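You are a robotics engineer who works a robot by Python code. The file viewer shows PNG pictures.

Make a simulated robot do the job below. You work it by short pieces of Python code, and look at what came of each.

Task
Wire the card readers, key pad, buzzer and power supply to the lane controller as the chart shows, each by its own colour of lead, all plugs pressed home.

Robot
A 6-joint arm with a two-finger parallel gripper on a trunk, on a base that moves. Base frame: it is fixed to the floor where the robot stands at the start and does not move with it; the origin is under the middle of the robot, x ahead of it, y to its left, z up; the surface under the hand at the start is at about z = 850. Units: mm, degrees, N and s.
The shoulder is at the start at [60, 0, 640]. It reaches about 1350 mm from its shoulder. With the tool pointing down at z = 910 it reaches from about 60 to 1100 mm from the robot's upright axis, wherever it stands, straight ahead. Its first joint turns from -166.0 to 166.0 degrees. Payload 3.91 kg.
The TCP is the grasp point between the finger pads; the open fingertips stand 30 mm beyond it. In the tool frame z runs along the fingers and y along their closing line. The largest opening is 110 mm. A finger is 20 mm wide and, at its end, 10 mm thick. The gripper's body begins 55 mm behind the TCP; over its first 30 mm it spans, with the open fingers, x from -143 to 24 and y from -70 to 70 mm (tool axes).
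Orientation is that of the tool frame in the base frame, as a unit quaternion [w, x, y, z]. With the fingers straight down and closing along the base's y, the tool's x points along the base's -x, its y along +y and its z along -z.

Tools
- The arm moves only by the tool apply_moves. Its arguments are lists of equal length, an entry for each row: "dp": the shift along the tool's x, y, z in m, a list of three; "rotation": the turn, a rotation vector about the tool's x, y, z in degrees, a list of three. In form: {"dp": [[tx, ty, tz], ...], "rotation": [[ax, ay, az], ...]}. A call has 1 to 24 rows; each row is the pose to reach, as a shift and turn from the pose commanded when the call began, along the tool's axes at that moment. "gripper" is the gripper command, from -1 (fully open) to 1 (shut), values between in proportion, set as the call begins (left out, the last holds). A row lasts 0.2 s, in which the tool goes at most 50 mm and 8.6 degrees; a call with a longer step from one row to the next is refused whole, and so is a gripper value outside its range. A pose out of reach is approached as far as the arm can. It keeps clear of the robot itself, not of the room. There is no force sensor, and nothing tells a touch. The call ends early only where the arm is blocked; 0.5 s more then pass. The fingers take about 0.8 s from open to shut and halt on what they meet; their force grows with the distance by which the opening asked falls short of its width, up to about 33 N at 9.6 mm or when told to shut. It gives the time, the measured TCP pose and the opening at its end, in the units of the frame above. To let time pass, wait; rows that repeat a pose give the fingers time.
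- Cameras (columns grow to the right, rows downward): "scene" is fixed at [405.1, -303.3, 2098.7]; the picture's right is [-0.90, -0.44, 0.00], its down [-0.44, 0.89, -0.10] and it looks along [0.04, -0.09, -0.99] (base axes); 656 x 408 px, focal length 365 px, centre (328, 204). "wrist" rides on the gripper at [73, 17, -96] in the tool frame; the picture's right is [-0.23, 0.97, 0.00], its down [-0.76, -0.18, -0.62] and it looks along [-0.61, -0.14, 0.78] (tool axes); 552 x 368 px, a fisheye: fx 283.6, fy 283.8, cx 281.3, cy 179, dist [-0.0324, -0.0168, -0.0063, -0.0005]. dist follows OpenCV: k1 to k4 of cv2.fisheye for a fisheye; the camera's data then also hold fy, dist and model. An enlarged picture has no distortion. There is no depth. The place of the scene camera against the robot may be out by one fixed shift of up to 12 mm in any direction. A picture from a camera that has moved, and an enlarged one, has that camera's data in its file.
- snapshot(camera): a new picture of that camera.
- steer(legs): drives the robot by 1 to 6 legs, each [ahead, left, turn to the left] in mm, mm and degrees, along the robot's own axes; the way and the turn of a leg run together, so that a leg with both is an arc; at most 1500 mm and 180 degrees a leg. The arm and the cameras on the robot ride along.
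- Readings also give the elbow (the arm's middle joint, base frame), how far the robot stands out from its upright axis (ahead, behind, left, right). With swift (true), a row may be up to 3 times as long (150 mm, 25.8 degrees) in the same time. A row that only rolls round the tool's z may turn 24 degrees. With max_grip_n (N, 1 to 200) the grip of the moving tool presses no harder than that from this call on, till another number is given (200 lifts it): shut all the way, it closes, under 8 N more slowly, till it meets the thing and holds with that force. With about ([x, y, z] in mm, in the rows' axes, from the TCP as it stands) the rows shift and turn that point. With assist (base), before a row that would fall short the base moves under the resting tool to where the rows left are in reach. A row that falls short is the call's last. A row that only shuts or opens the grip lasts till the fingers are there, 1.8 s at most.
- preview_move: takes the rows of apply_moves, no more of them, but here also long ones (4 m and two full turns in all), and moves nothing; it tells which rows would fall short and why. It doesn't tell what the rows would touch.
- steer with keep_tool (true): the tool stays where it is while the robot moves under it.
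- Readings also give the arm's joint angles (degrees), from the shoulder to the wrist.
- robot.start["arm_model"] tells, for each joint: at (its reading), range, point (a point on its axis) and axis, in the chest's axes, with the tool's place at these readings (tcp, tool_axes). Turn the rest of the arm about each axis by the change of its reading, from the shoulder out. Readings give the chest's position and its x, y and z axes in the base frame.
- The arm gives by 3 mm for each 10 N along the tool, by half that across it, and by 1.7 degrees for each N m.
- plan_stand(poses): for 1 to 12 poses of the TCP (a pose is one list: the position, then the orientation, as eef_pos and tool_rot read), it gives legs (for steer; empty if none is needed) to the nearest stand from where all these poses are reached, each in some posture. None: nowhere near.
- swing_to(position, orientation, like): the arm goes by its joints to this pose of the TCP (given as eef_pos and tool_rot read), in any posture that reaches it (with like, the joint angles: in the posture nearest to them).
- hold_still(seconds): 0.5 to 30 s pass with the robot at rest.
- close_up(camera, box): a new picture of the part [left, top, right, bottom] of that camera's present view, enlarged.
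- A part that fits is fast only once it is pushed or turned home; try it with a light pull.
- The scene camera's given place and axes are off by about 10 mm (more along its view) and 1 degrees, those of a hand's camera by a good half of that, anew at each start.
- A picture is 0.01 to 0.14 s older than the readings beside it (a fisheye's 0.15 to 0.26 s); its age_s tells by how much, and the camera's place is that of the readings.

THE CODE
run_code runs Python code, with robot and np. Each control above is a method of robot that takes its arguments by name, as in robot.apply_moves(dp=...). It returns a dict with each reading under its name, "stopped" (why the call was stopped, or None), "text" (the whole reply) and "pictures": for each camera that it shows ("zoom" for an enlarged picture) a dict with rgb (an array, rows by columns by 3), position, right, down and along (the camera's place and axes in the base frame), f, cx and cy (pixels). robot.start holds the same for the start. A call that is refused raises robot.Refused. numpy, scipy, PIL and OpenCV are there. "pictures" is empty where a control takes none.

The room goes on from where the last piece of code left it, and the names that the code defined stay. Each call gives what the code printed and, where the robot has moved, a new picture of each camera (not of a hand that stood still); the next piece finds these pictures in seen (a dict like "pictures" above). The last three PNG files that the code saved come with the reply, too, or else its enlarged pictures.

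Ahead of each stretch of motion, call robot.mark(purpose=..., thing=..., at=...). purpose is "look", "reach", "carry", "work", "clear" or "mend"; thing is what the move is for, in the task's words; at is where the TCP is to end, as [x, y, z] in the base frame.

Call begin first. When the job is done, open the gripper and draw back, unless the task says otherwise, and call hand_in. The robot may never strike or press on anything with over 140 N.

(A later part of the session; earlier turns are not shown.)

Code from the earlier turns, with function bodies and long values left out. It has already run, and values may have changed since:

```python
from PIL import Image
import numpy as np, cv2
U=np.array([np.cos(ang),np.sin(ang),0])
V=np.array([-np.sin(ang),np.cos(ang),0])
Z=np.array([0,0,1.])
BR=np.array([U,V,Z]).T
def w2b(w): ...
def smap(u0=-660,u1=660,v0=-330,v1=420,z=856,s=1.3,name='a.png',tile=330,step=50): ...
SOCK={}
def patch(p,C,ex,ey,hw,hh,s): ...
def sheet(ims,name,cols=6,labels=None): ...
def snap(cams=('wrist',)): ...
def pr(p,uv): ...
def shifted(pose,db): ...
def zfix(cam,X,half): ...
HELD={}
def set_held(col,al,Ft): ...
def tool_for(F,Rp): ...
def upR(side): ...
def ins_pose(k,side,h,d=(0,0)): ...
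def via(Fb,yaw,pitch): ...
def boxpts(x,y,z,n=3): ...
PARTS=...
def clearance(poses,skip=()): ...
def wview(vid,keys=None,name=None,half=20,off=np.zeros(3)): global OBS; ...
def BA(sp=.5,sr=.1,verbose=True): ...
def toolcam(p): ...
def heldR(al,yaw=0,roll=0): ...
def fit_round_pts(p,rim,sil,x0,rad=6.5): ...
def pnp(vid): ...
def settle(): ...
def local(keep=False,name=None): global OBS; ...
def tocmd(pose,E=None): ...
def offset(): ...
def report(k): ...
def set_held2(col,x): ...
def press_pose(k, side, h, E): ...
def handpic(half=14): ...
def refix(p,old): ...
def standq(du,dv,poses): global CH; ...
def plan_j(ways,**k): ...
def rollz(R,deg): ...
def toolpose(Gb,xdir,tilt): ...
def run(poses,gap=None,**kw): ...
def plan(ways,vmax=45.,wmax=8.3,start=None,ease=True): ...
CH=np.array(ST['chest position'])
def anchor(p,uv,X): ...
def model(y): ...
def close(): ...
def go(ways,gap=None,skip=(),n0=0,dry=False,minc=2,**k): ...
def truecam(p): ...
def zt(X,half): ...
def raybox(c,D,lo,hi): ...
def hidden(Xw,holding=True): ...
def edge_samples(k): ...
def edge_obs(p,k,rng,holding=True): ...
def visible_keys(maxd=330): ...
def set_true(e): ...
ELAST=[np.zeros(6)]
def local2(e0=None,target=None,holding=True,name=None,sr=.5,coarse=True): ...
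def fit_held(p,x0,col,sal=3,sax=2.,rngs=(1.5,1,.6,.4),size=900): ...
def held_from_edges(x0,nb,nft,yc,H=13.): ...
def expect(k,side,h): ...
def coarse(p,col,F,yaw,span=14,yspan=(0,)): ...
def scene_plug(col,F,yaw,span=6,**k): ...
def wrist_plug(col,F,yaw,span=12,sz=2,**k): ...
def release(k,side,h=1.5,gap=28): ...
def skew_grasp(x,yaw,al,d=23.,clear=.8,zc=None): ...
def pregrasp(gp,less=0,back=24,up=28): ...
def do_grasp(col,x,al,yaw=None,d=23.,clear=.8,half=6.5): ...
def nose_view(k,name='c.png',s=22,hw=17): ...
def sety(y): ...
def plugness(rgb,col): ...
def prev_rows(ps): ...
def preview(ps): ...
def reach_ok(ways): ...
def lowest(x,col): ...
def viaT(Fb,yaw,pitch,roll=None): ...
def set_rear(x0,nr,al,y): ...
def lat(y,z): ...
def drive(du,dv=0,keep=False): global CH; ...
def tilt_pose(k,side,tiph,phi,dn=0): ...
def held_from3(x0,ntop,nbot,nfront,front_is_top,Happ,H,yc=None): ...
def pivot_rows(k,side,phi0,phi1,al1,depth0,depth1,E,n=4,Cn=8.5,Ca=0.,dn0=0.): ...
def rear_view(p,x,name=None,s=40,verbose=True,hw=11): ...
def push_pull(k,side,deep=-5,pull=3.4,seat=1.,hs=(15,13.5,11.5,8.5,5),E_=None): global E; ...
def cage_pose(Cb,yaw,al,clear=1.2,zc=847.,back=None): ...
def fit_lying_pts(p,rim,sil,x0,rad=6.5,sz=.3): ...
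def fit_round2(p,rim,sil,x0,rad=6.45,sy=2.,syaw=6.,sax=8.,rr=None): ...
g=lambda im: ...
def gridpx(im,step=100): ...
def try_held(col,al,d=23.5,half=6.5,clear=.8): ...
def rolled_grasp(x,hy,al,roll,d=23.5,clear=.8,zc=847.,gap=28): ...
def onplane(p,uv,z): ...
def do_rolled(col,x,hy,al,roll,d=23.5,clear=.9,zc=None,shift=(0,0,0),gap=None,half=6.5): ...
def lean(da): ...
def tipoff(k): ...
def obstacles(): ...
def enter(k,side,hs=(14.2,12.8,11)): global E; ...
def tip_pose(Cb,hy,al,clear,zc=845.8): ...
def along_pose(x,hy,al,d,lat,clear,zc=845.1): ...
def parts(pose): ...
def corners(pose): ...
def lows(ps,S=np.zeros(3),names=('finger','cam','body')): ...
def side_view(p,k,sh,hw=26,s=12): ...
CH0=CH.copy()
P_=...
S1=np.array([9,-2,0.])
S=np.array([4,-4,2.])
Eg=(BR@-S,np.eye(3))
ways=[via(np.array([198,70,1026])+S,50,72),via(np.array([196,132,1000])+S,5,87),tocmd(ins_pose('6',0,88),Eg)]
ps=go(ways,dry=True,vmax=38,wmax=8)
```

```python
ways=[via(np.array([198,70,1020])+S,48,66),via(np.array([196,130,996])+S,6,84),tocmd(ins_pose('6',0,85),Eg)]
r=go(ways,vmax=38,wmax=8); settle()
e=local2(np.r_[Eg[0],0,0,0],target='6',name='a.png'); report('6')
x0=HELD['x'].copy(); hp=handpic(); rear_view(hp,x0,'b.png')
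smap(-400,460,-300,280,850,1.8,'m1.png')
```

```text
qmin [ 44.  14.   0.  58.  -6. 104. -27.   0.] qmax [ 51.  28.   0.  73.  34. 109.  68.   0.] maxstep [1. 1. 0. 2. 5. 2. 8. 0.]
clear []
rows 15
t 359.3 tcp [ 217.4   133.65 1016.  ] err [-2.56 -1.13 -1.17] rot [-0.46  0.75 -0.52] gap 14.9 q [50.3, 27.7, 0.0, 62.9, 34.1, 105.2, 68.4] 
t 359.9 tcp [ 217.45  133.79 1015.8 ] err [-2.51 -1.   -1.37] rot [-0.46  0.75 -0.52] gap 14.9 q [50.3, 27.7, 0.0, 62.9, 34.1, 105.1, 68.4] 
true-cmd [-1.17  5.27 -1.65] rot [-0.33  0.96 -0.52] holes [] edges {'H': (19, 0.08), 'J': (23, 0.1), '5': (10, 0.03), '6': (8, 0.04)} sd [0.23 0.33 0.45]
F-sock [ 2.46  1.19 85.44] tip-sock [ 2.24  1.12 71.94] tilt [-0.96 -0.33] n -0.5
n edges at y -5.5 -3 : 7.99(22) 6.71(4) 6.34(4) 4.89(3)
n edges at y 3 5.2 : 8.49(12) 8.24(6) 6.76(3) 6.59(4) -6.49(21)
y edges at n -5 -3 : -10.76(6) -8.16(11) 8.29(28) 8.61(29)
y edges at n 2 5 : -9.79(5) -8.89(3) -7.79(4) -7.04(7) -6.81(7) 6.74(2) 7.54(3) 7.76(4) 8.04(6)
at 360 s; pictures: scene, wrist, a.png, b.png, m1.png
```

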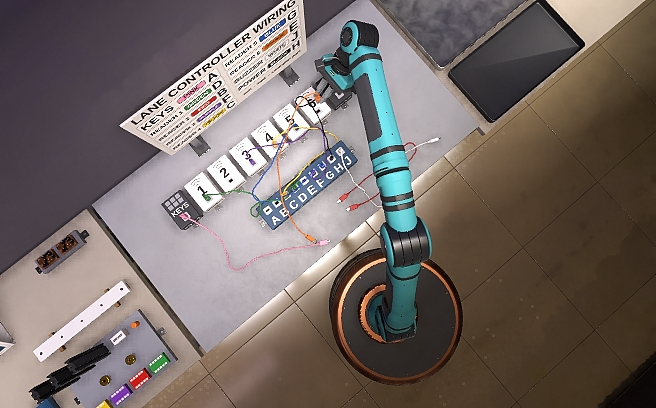

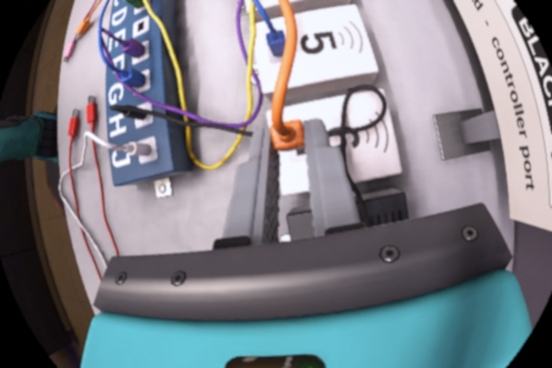

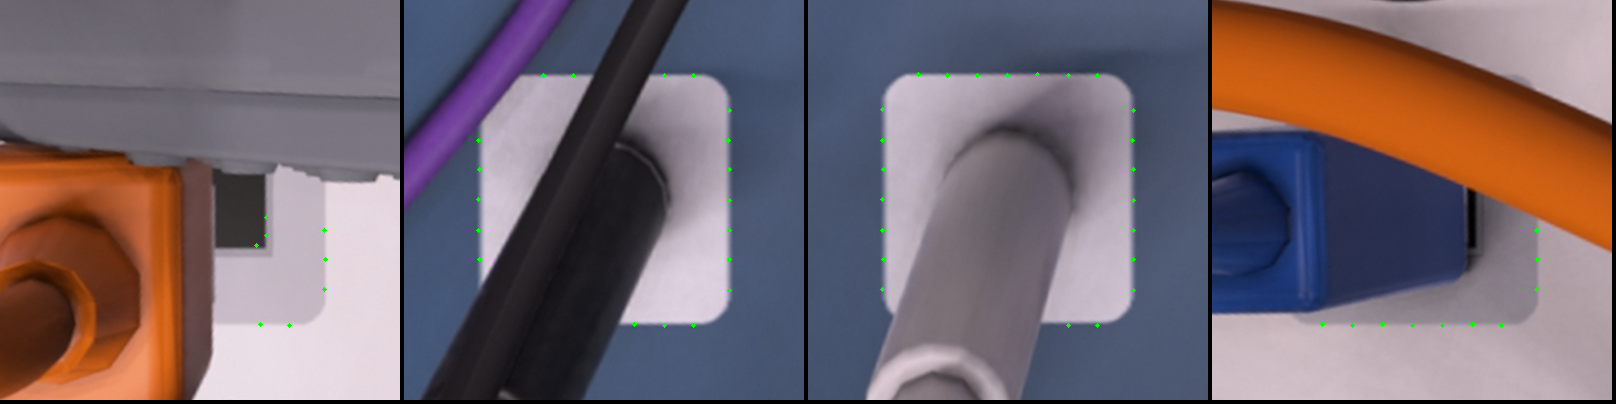

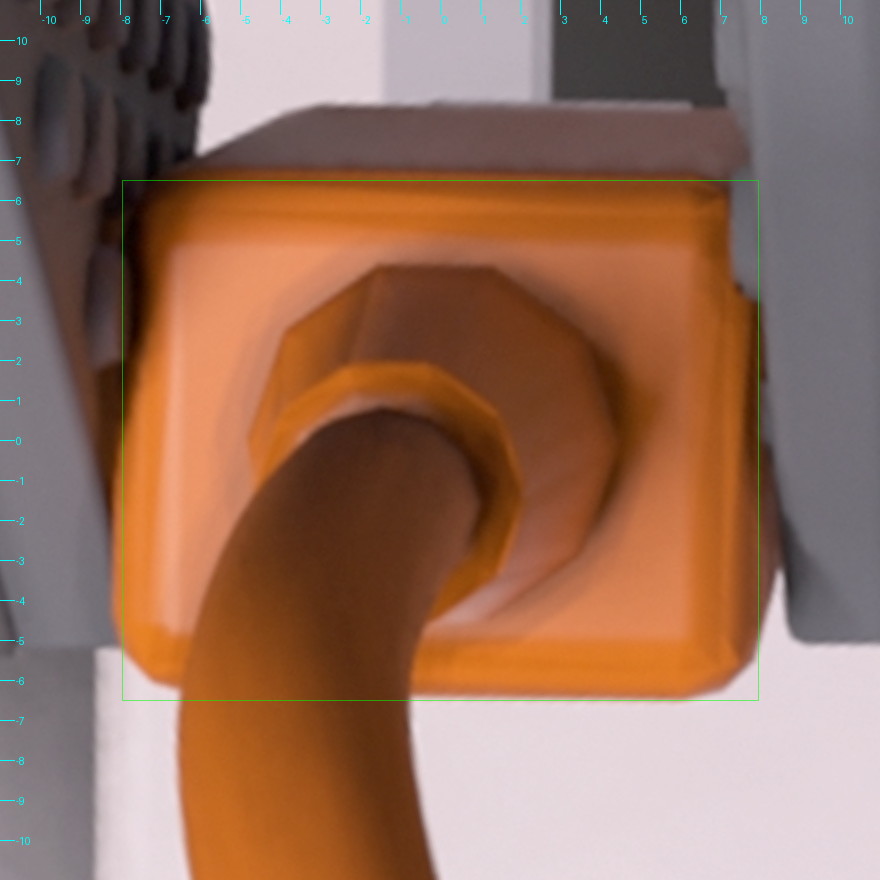

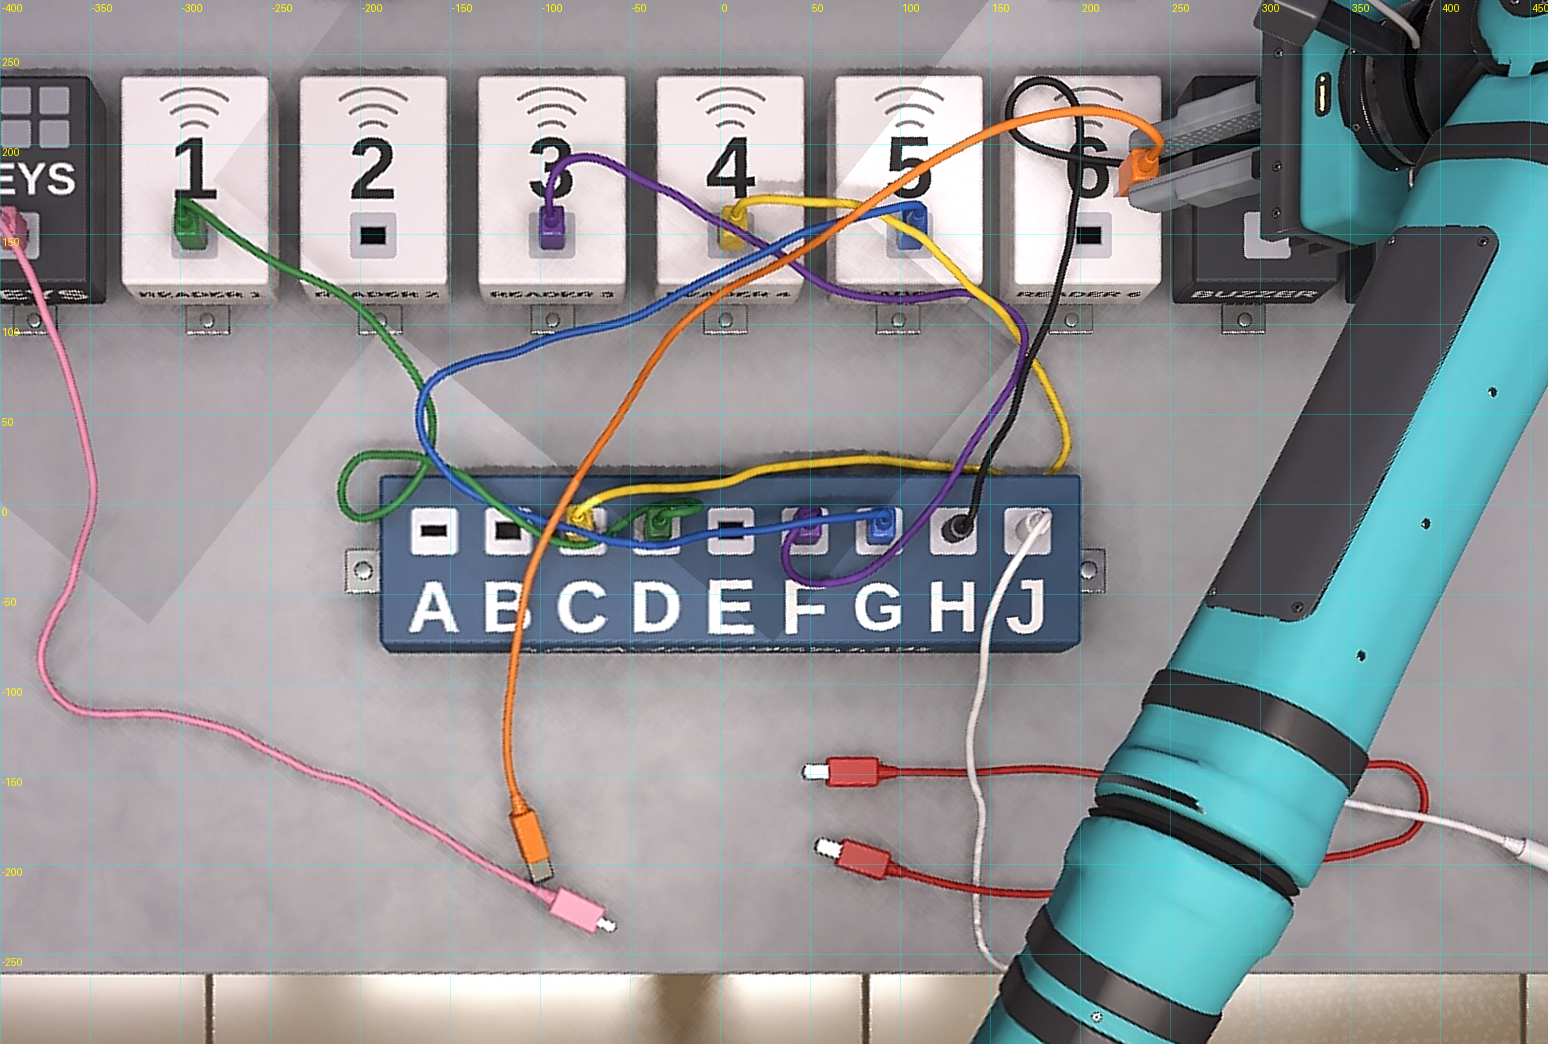

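```python
held_from_edges(x0,-6.49,8.33,0.05); set_true(ELAST[0]); lean(2.2); report('6')
B=PARTS['bulge']; Bm=B[np.abs(B[:,1])<1]; ip=ins_pose('6',0,1.5)
for b in Bm: print(b.round(1),w2b(ip[0]+ip[1]@b).round(1))
print(w2b(SOCK['P'])); clearance([ip])
```

```text
rear n 0.01 front n -0.01 alpha 36.49 F [-8.87 -0.45 45.54]
F-sock [ 2.87  1.24 85.43] tip-sock [ 2.11  1.17 71.95] tilt [-3.21 -0.31] n -0.5
[-143.    0.  -53.] [361.9 138.7 895.6]
[-128.    0.  -48.] [346.7 138.7 900. ]
[-114.    0.  -42.] [331.7 138.7 902.9]
[-127.    0. -110.] [380.8 138.7 951.7]
[-100.    0. -103.] [354.5 138.7 961.2]
[-154.    0.  -55.] [372.1 138.7 891.1]
[388.73 138.38 888.3 ]
clear [(1.7, ('bulge', 'devP'), 0), (9.6, ('bulge', 'plugP'), 0), (12.6, ('finger', 'dev6'), 0), (13.5, ('bulge', 'devZ'), 0)]
at 360 s; pictures: none, as the robot has not moved
```

```python
E=offset()
ps=plan([tocmd(ins_pose('6',0,50),E),tocmd(ins_pose('6',0,17),E)],vmax=18,wmax=3); assert preview(ps)
run(ps); settle(); local2(target='6',name='a.png'); report('6'); nose_view('6')
p=zfix('scene',SOCK['P']+Z*30,70); Image.fromarray(p['rgb']).save('b.png')
```

```text
t 361.5 tcp [212.89 130.98 949.6 ] err [-1.82 -2.47 -0.18] rot [-0.51  0.66 -0.22] gap 14.9 q [49.4, 26.8, 0.0, 70.5, 30.5, 97.9, 64.2] 
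t 362.0 tcp [212.98 131.03 949.5 ] err [-1.73 -2.43 -0.28] rot [-0.58  0.7  -0.1 ] gap 14.9 q [49.4, 26.8, 0.0, 70.5, 30.5, 97.9, 64.2] 
true-cmd [-2.51  5.07 -1.1 ] rot [-0.57  0.74 -0.34] holes ['E'] edges {'E': (48, 0.06), 'F': (20, 0.02), 'G': (14, 0.03), 'H': (19, 0.08), 'J': (23, 0.08), '5': (19, 0.05), '6': (4, 0.02)} sd [0.11 0.05 0.18]
F-sock [-1.26 -0.32 17.52] tip-sock [-1.21 -0.38  4.02] tilt [ 0.21 -0.24] n 0.2
at 362 s; pictures: scene, wrist, a.png, c.png, b.png
```

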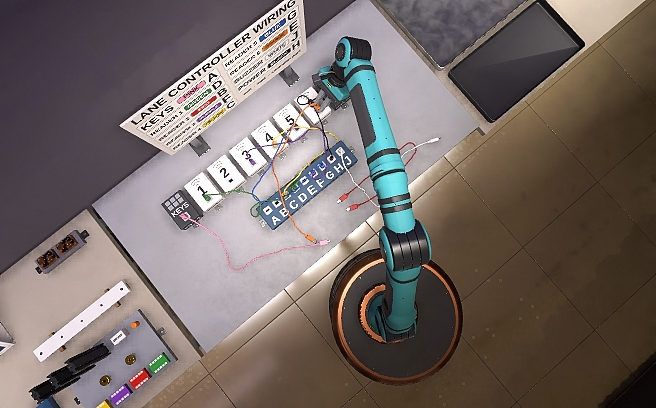

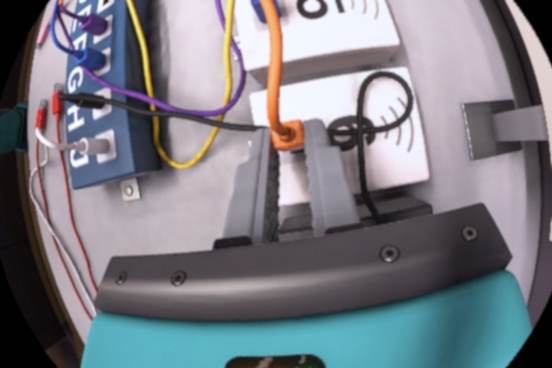

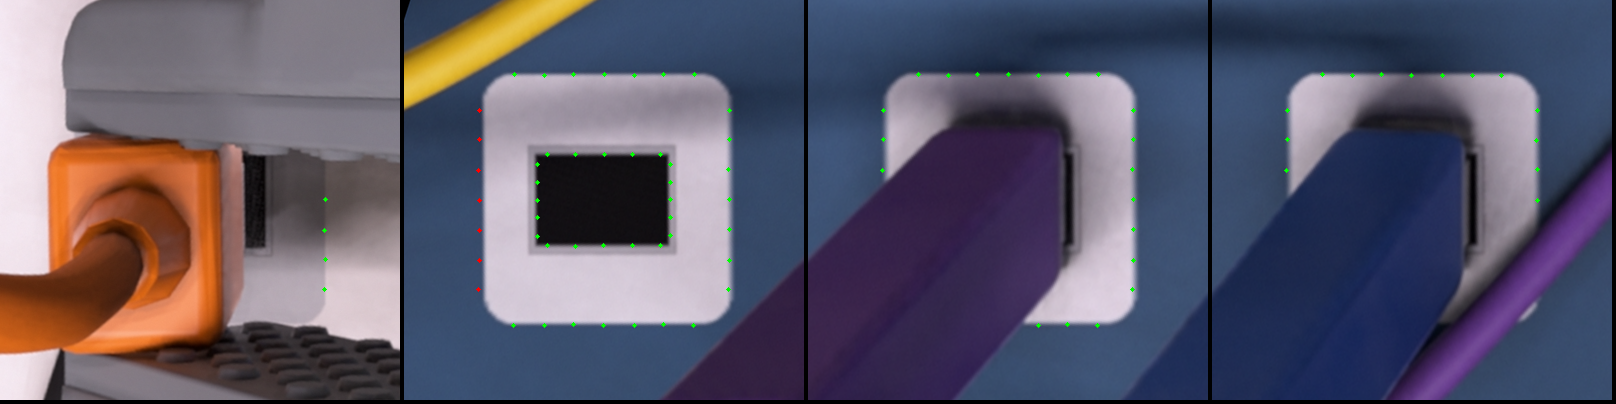

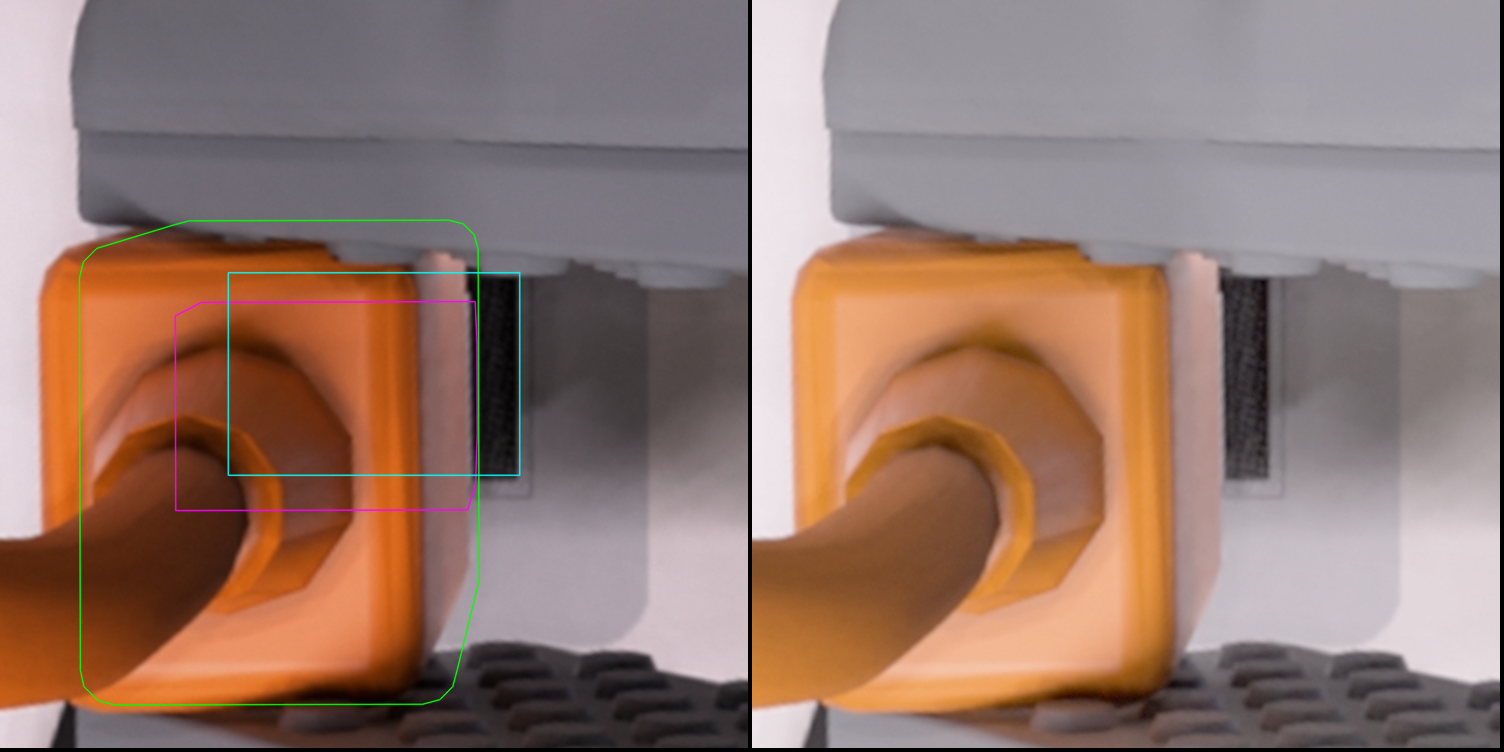

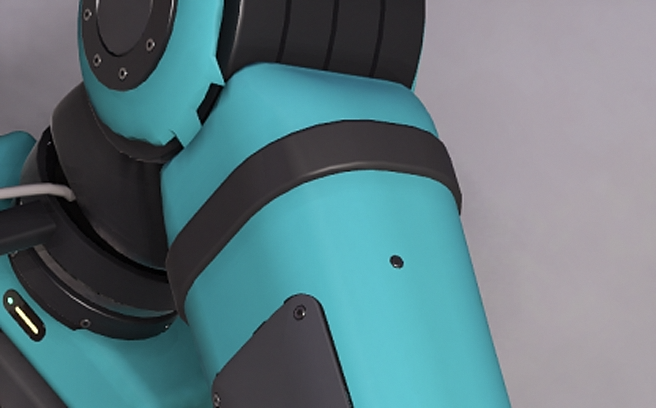

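```python
p=zfix('scene',SOCK['6']+Z*10,55); a=patch(p,SOCK['6'],U,V,45,45,9).copy()
q=zt(SOCK['6'],50); b=patch(q,SOCK['6'],U,V,45,45,9).copy()
for im in (a,b):
    cv2.rectangle(im,(int((45-6.5)*9),int((45-8)*9)),(int((45+6.5)*9),int((45+8)*9)),(0,255,0),1)
sheet([a,b],'a.png'); print(w2b(q['position']),w2b(p['position']))
```

```text
[ 205.47  151.68 1071.83] [ -80.06 -221.35 2121.07]
at 362 s; pictures: a.png
```

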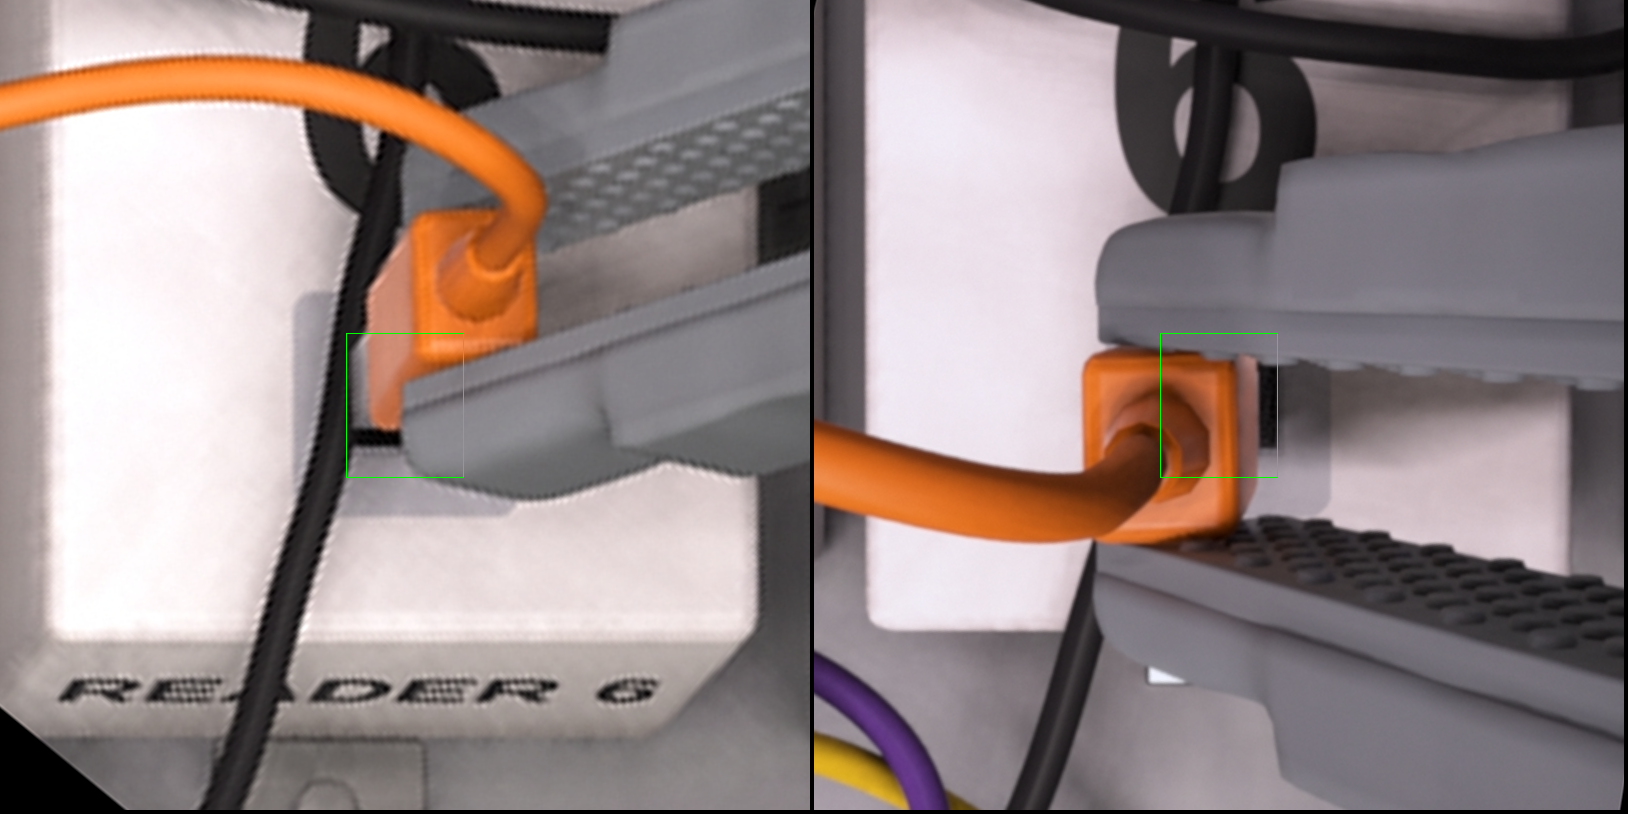

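```python
E=offset()
robot.mark(purpose='work',thing='orange plug: sweep the black lead off reader 6 socket',at=[float(v) for v in tocmd(ins_pose('6',0,15.5),E)[0]])
ps=[tocmd(ins_pose('6',0,h,d),E) for h,d in [(15.2,(1,3)),(14.4,(0,4)),(14.3,(-5,4)),(14.3,(-11,4)),(14.3,(-14,4)),(15.3,(-9,2.5)),(15.8,(-2,.5)),(15.8,(0,0))]]
assert preview(ps); run(ps); settle(); local2(target='6'); report('6'); nose_view('6')
p=zfix('scene',SOCK['6']+Z*10,55); a=patch(p,SOCK['6'],U,V,45,45,9).copy()
q=zt(SOCK['6'],50); b=patch(q,SOCK['6'],U,V,45,45,9).copy()
for im in (a,b): cv2.rectangle(im,(int((45-6.5)*9),int((45-8)*9)),(int((45+6.5)*9),int((45+8)*9)),(0,255,0),1)
sheet([a,b],'a.png')
```

```text
t 364.4 tcp [214.66 131.44 948.  ] err [-1.47 -2.1   0.  ] rot [-0.41  0.45 -0.32] gap 14.9 q [49.6, 26.7, 0.0, 70.9, 30.7, 97.1, 64.0] 
t 364.9 tcp [214.4  131.77 946.3 ] err [-1.72 -1.77 -1.7 ] rot [-0.41  0.45 -0.32] gap 14.9 q [49.6, 26.8, 0.0, 70.9, 30.7, 97.2, 63.9] 
true-cmd [-1.88  5.82 -2.97] rot [-0.38  0.58 -0.54] holes ['E'] edges {'E': (48, 0.06), 'F': (20, 0.04), 'G': (14, 0.04), 'H': (20, 0.07), 'J': (23, 0.07), '5': (19, 0.05), '6': (4, 0.0)} sd [0.1  0.04 0.18]
F-sock [ 0.69  0.84 13.92] tip-sock [0.73 0.89 0.42] tilt [0.17 0.2 ] n -0.2
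at 365 s; pictures: scene, wrist, c.png, a.png
```

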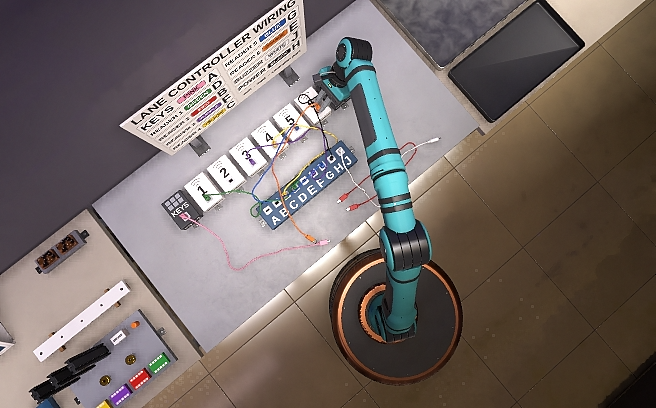

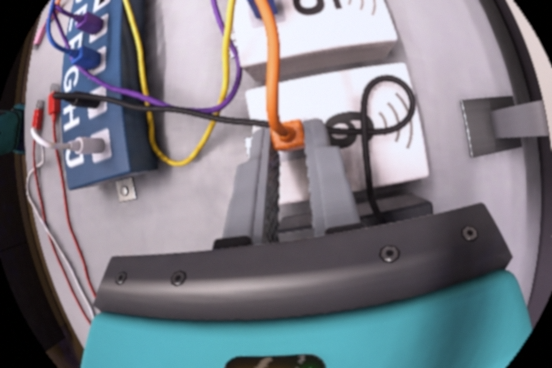

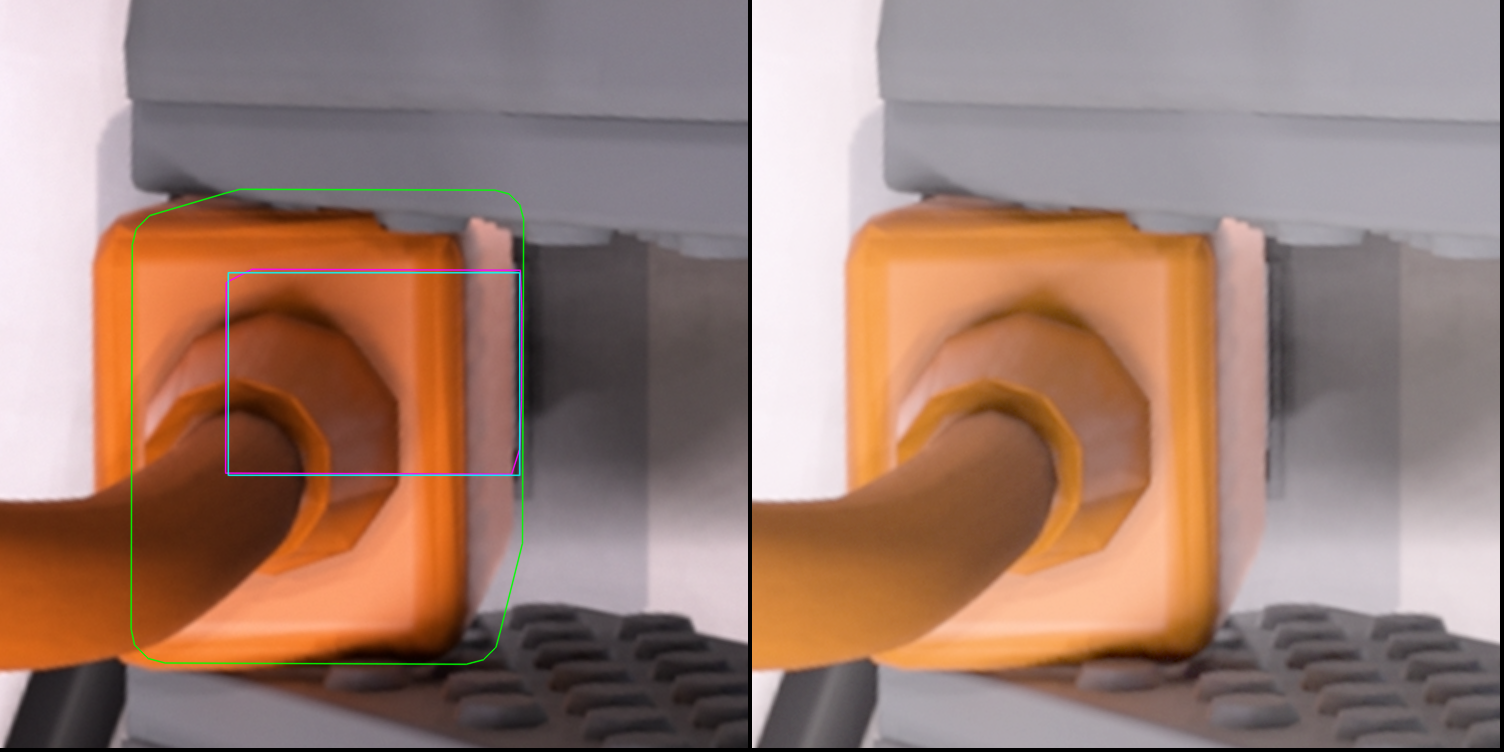

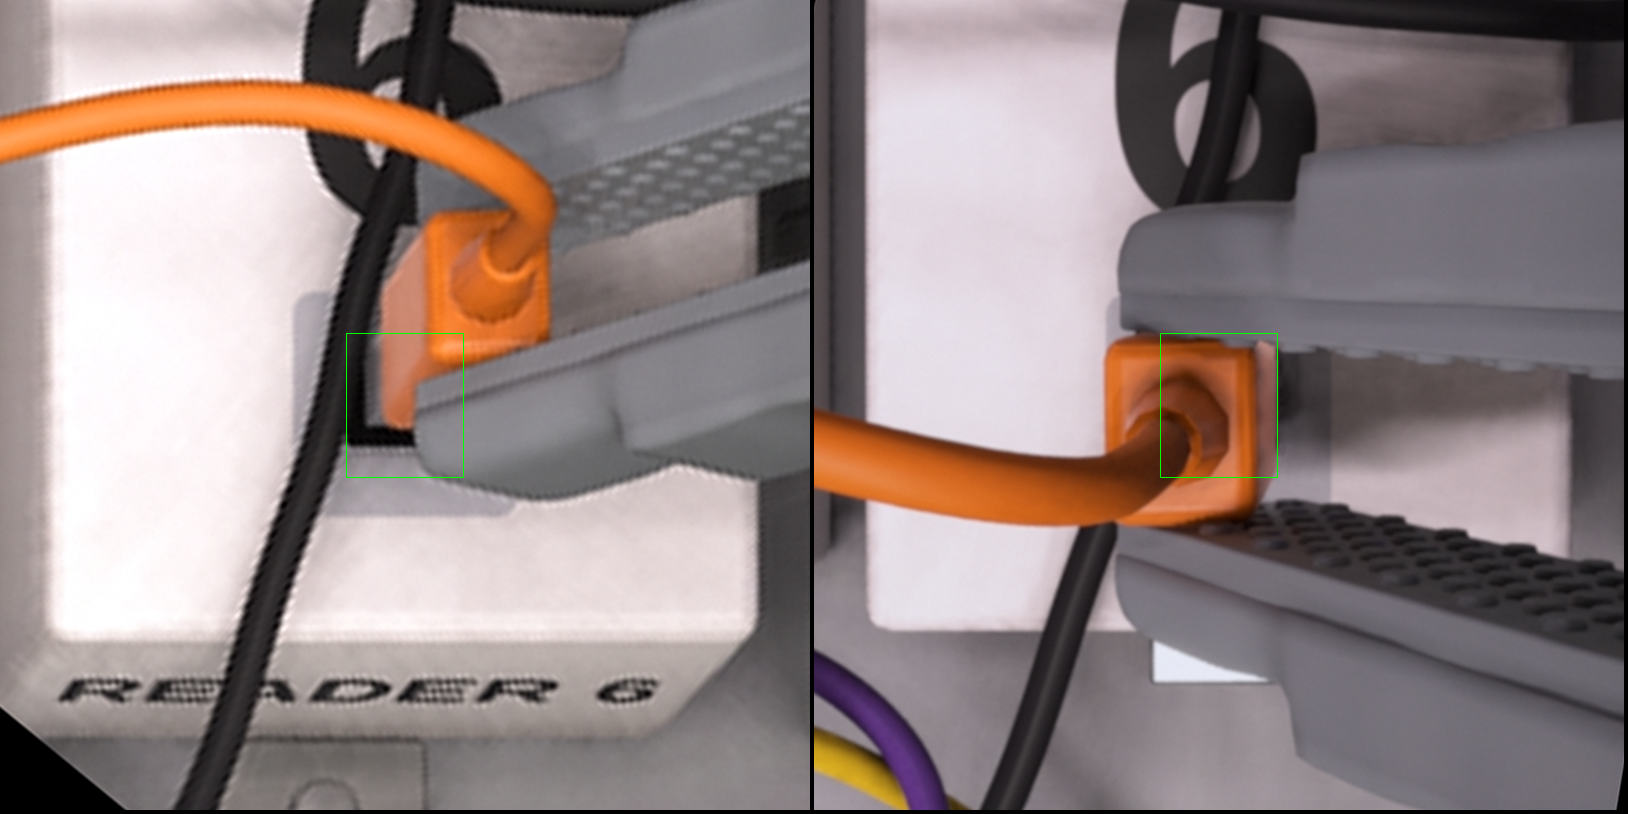

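```python
E=offset()
robot.mark(purpose='mend',thing='black lead lying against reader 6 socket',at=[float(v) for v in tocmd(ins_pose('6',0,16),E)[0]])
way=[(15.6,(-1,-6)),(15.6,(-4,-16)),(15.2,(-12,-20)),(15.2,(-22,-18)),(15.2,(-32,-13)),(15.2,(-40,-7)),(15.2,(-42,-4)),(15.8,(-32,-3)),(16.2,(-18,-2)),(16.2,(-6,-1)),(16,(-1,0)),(16,(0,0))]
ps=[tocmd(ins_pose('6',0,h,d),E) for h,d in way]; clearance([ins_pose('6',0,h,d) for h,d in way])
assert preview(ps); run(ps); settle(); local2(target='6'); report('6'); nose_view('6')
def two_views(k,name='a.png',hw=45,s=9):
    p=zfix('scene',SOCK[k]+Z*10,hw+10); a=patch(p,SOCK[k],U,V,hw,hw,s).copy()
    q=zt(SOCK[k],hw+5); b=patch(q,SOCK[k],U,V,hw,hw,s).copy()
    for im in (a,b): cv2.rectangle(im,(int((hw-6.5)*s),int((hw-8)*s)),(int((hw+6.5)*s),int((hw+8)*s)),(0,255,0),1)
    sheet([a,b],name)
two_views('6')
```

```text
clear [(9.6, ('bulge', 'plugP'), 11), (15.4, ('bulge', 'devP'), 3), (15.4, ('bulge', 'devZ'), 6)]
t 367.6 tcp [213.35 129.22 949.1 ] err [-2.21 -3.69 -0.92] rot [-0.21  0.55 -0.61] gap 14.9 q [49.6, 26.6, 0.0, 70.9, 30.7, 97.5, 64.1] 
t 368.1 tcp [214.27 129.63 950.  ] err [-1.29 -3.29 -0.02] rot [-0.26  0.54 -0.77] gap 14.9 q [49.6, 26.6, 0.0, 70.8, 30.7, 97.5, 64.1] 
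true-cmd [-2.19  5.12 -2.66] rot [-0.33  0.52 -0.69] holes ['E'] edges {'E': (48, 0.07), 'F': (20, 0.04), 'G': (14, 0.03), 'H': (20, 0.09), 'J': (23, 0.05), '5': (19, 0.05), '6': (4, 0.02)} sd [0.11 0.05 0.17]
F-sock [-0.28 -0.66 16.3 ] tip-sock [-0.27 -0.65  2.8 ] tilt [0.06 0.04] n -0.1
at 368 s; pictures: scene, wrist, c.png, a.png
```

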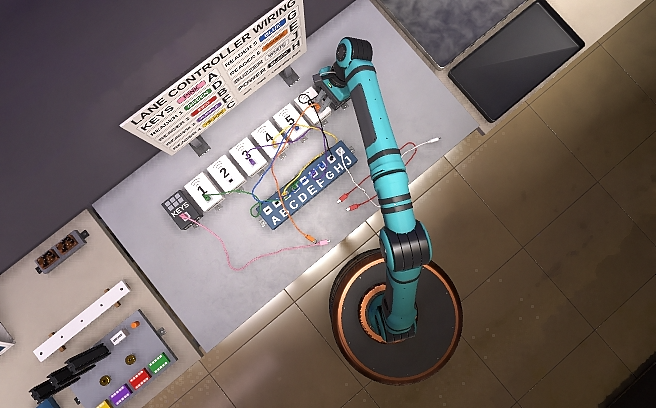

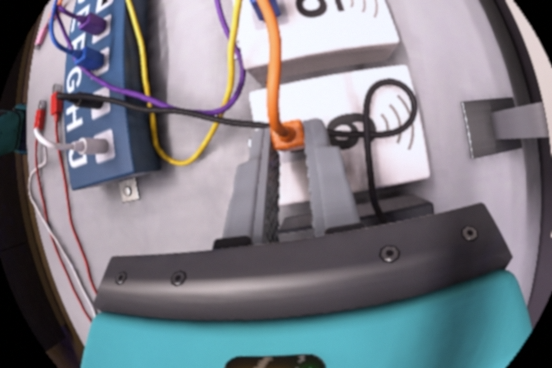

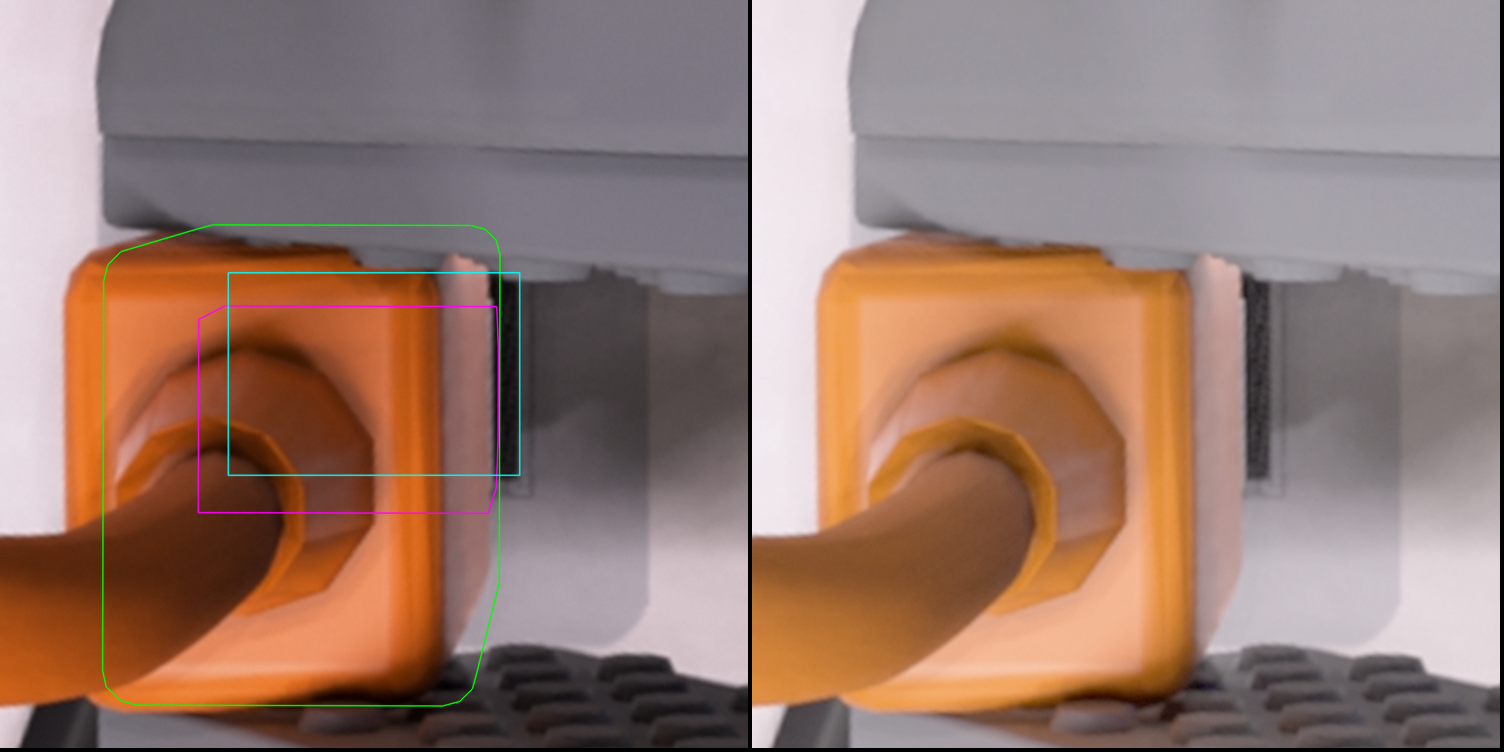

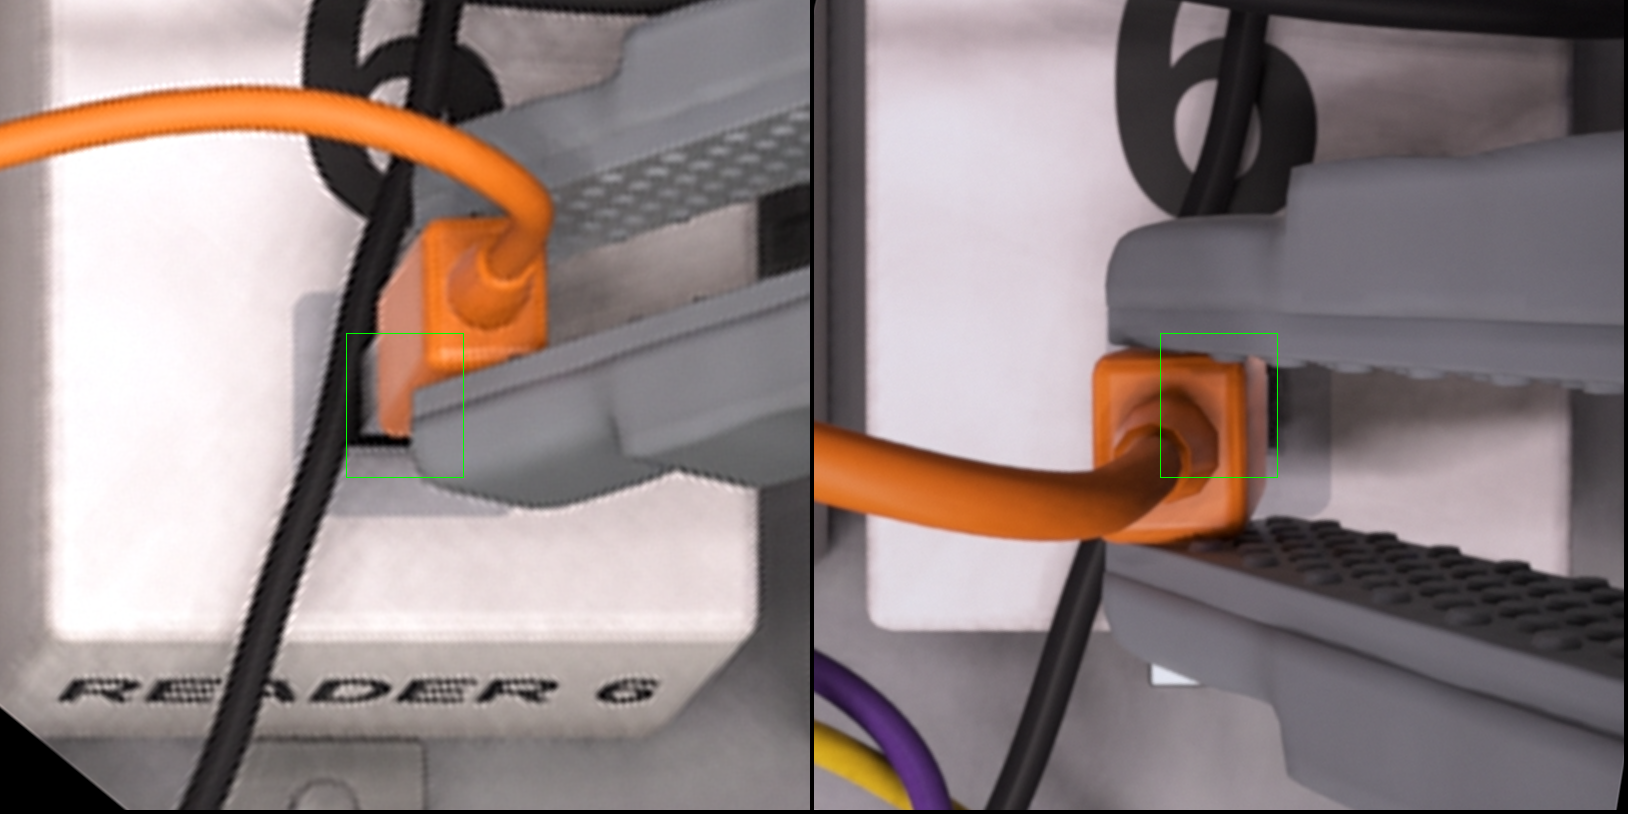

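```python
print(HELD['x'],PARTS['finger'].min(0),PARTS['finger'].max(0))
```

```text
[-9.22 -0.45 45.29 34.29  0.    0.  ] [-10. -22. -55.] [10. 22. 30.]
at 368 s; pictures: none, as the robot has not moved
```

```python
robot.mark(purpose='work',thing='orange plug into reader 6',at=[float(v) for v in tocmd(ins_pose('6',0,0),offset())[0]])
dz=enter('6',0,hs=(15,13.5,12,10.5))
if dz<1.2:
    E=offset(); run([tocmd(ins_pose('6',0,h,(.3,0)),E) for h in (8.5,6.5)]); settle(); local2(target='6'); report('6')
two_views('6'); nose_view('6')
```

```text
t 369.6 tcp [213.92 131.88 943.8 ] err [-1.97 -1.77 -0.4 ] rot [-0.35  0.6  -0.7 ] gap 14.8 q [49.6, 26.9, 0.0, 71.1, 30.7, 97.3, 63.9] 
t 370.1 tcp [213.93 132.1  943.6 ] err [-1.96 -1.55 -0.6 ] rot [-0.56  0.48 -0.64] gap 14.8 q [49.6, 26.9, 0.0, 71.0, 30.7, 97.4, 63.9] 
true-cmd [-1.81  5.09 -2.5 ] rot [-0.56  0.54 -0.75] holes ['E'] edges {'E': (48, 0.05), 'F': (20, 0.04), 'G': (14, 0.03), 'H': (19, 0.07), 'J': (23, 0.09), '5': (19, 0.05), '6': (3, 0.01)} sd [0.1  0.05 0.17]
F-sock [ 0.37 -0.12 10.66] tip-sock [ 0.36 -0.18 -2.84] tilt [-0.03 -0.23] n -0.1
held back by -0.58
t 370.9 tcp [214.35 130.43 940.6 ] err [-1.46 -3.19  0.55] rot [-0.66  0.72 -0.67] gap 14.8 q [49.6, 26.9, 0.0, 71.4, 30.8, 97.1, 63.7] 
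t 371.4 tcp [214.3 130.3 940.5] err [-1.51 -3.33  0.45] rot [-0.66  0.72 -0.67] gap 14.8 q [49.7, 26.9, 0.0, 71.4, 30.8, 97.1, 63.7] 
true-cmd [-1.71  4.95 -1.81] rot [-0.66  0.71 -0.84] holes ['E'] edges {'E': (48, 0.07), 'F': (20, 0.04), 'G': (14, 0.04), 'H': (19, 0.08), 'J': (23, 0.05), '5': (19, 0.04), '6': (3, 0.02)} sd [0.1  0.05 0.17]
F-sock [ 0.33 -0.17  7.21] tip-sock [ 0.29 -0.19 -6.29] tilt [-0.16 -0.1 ] n -0.1
at 371 s; pictures: scene, wrist, a.png, c.png
```

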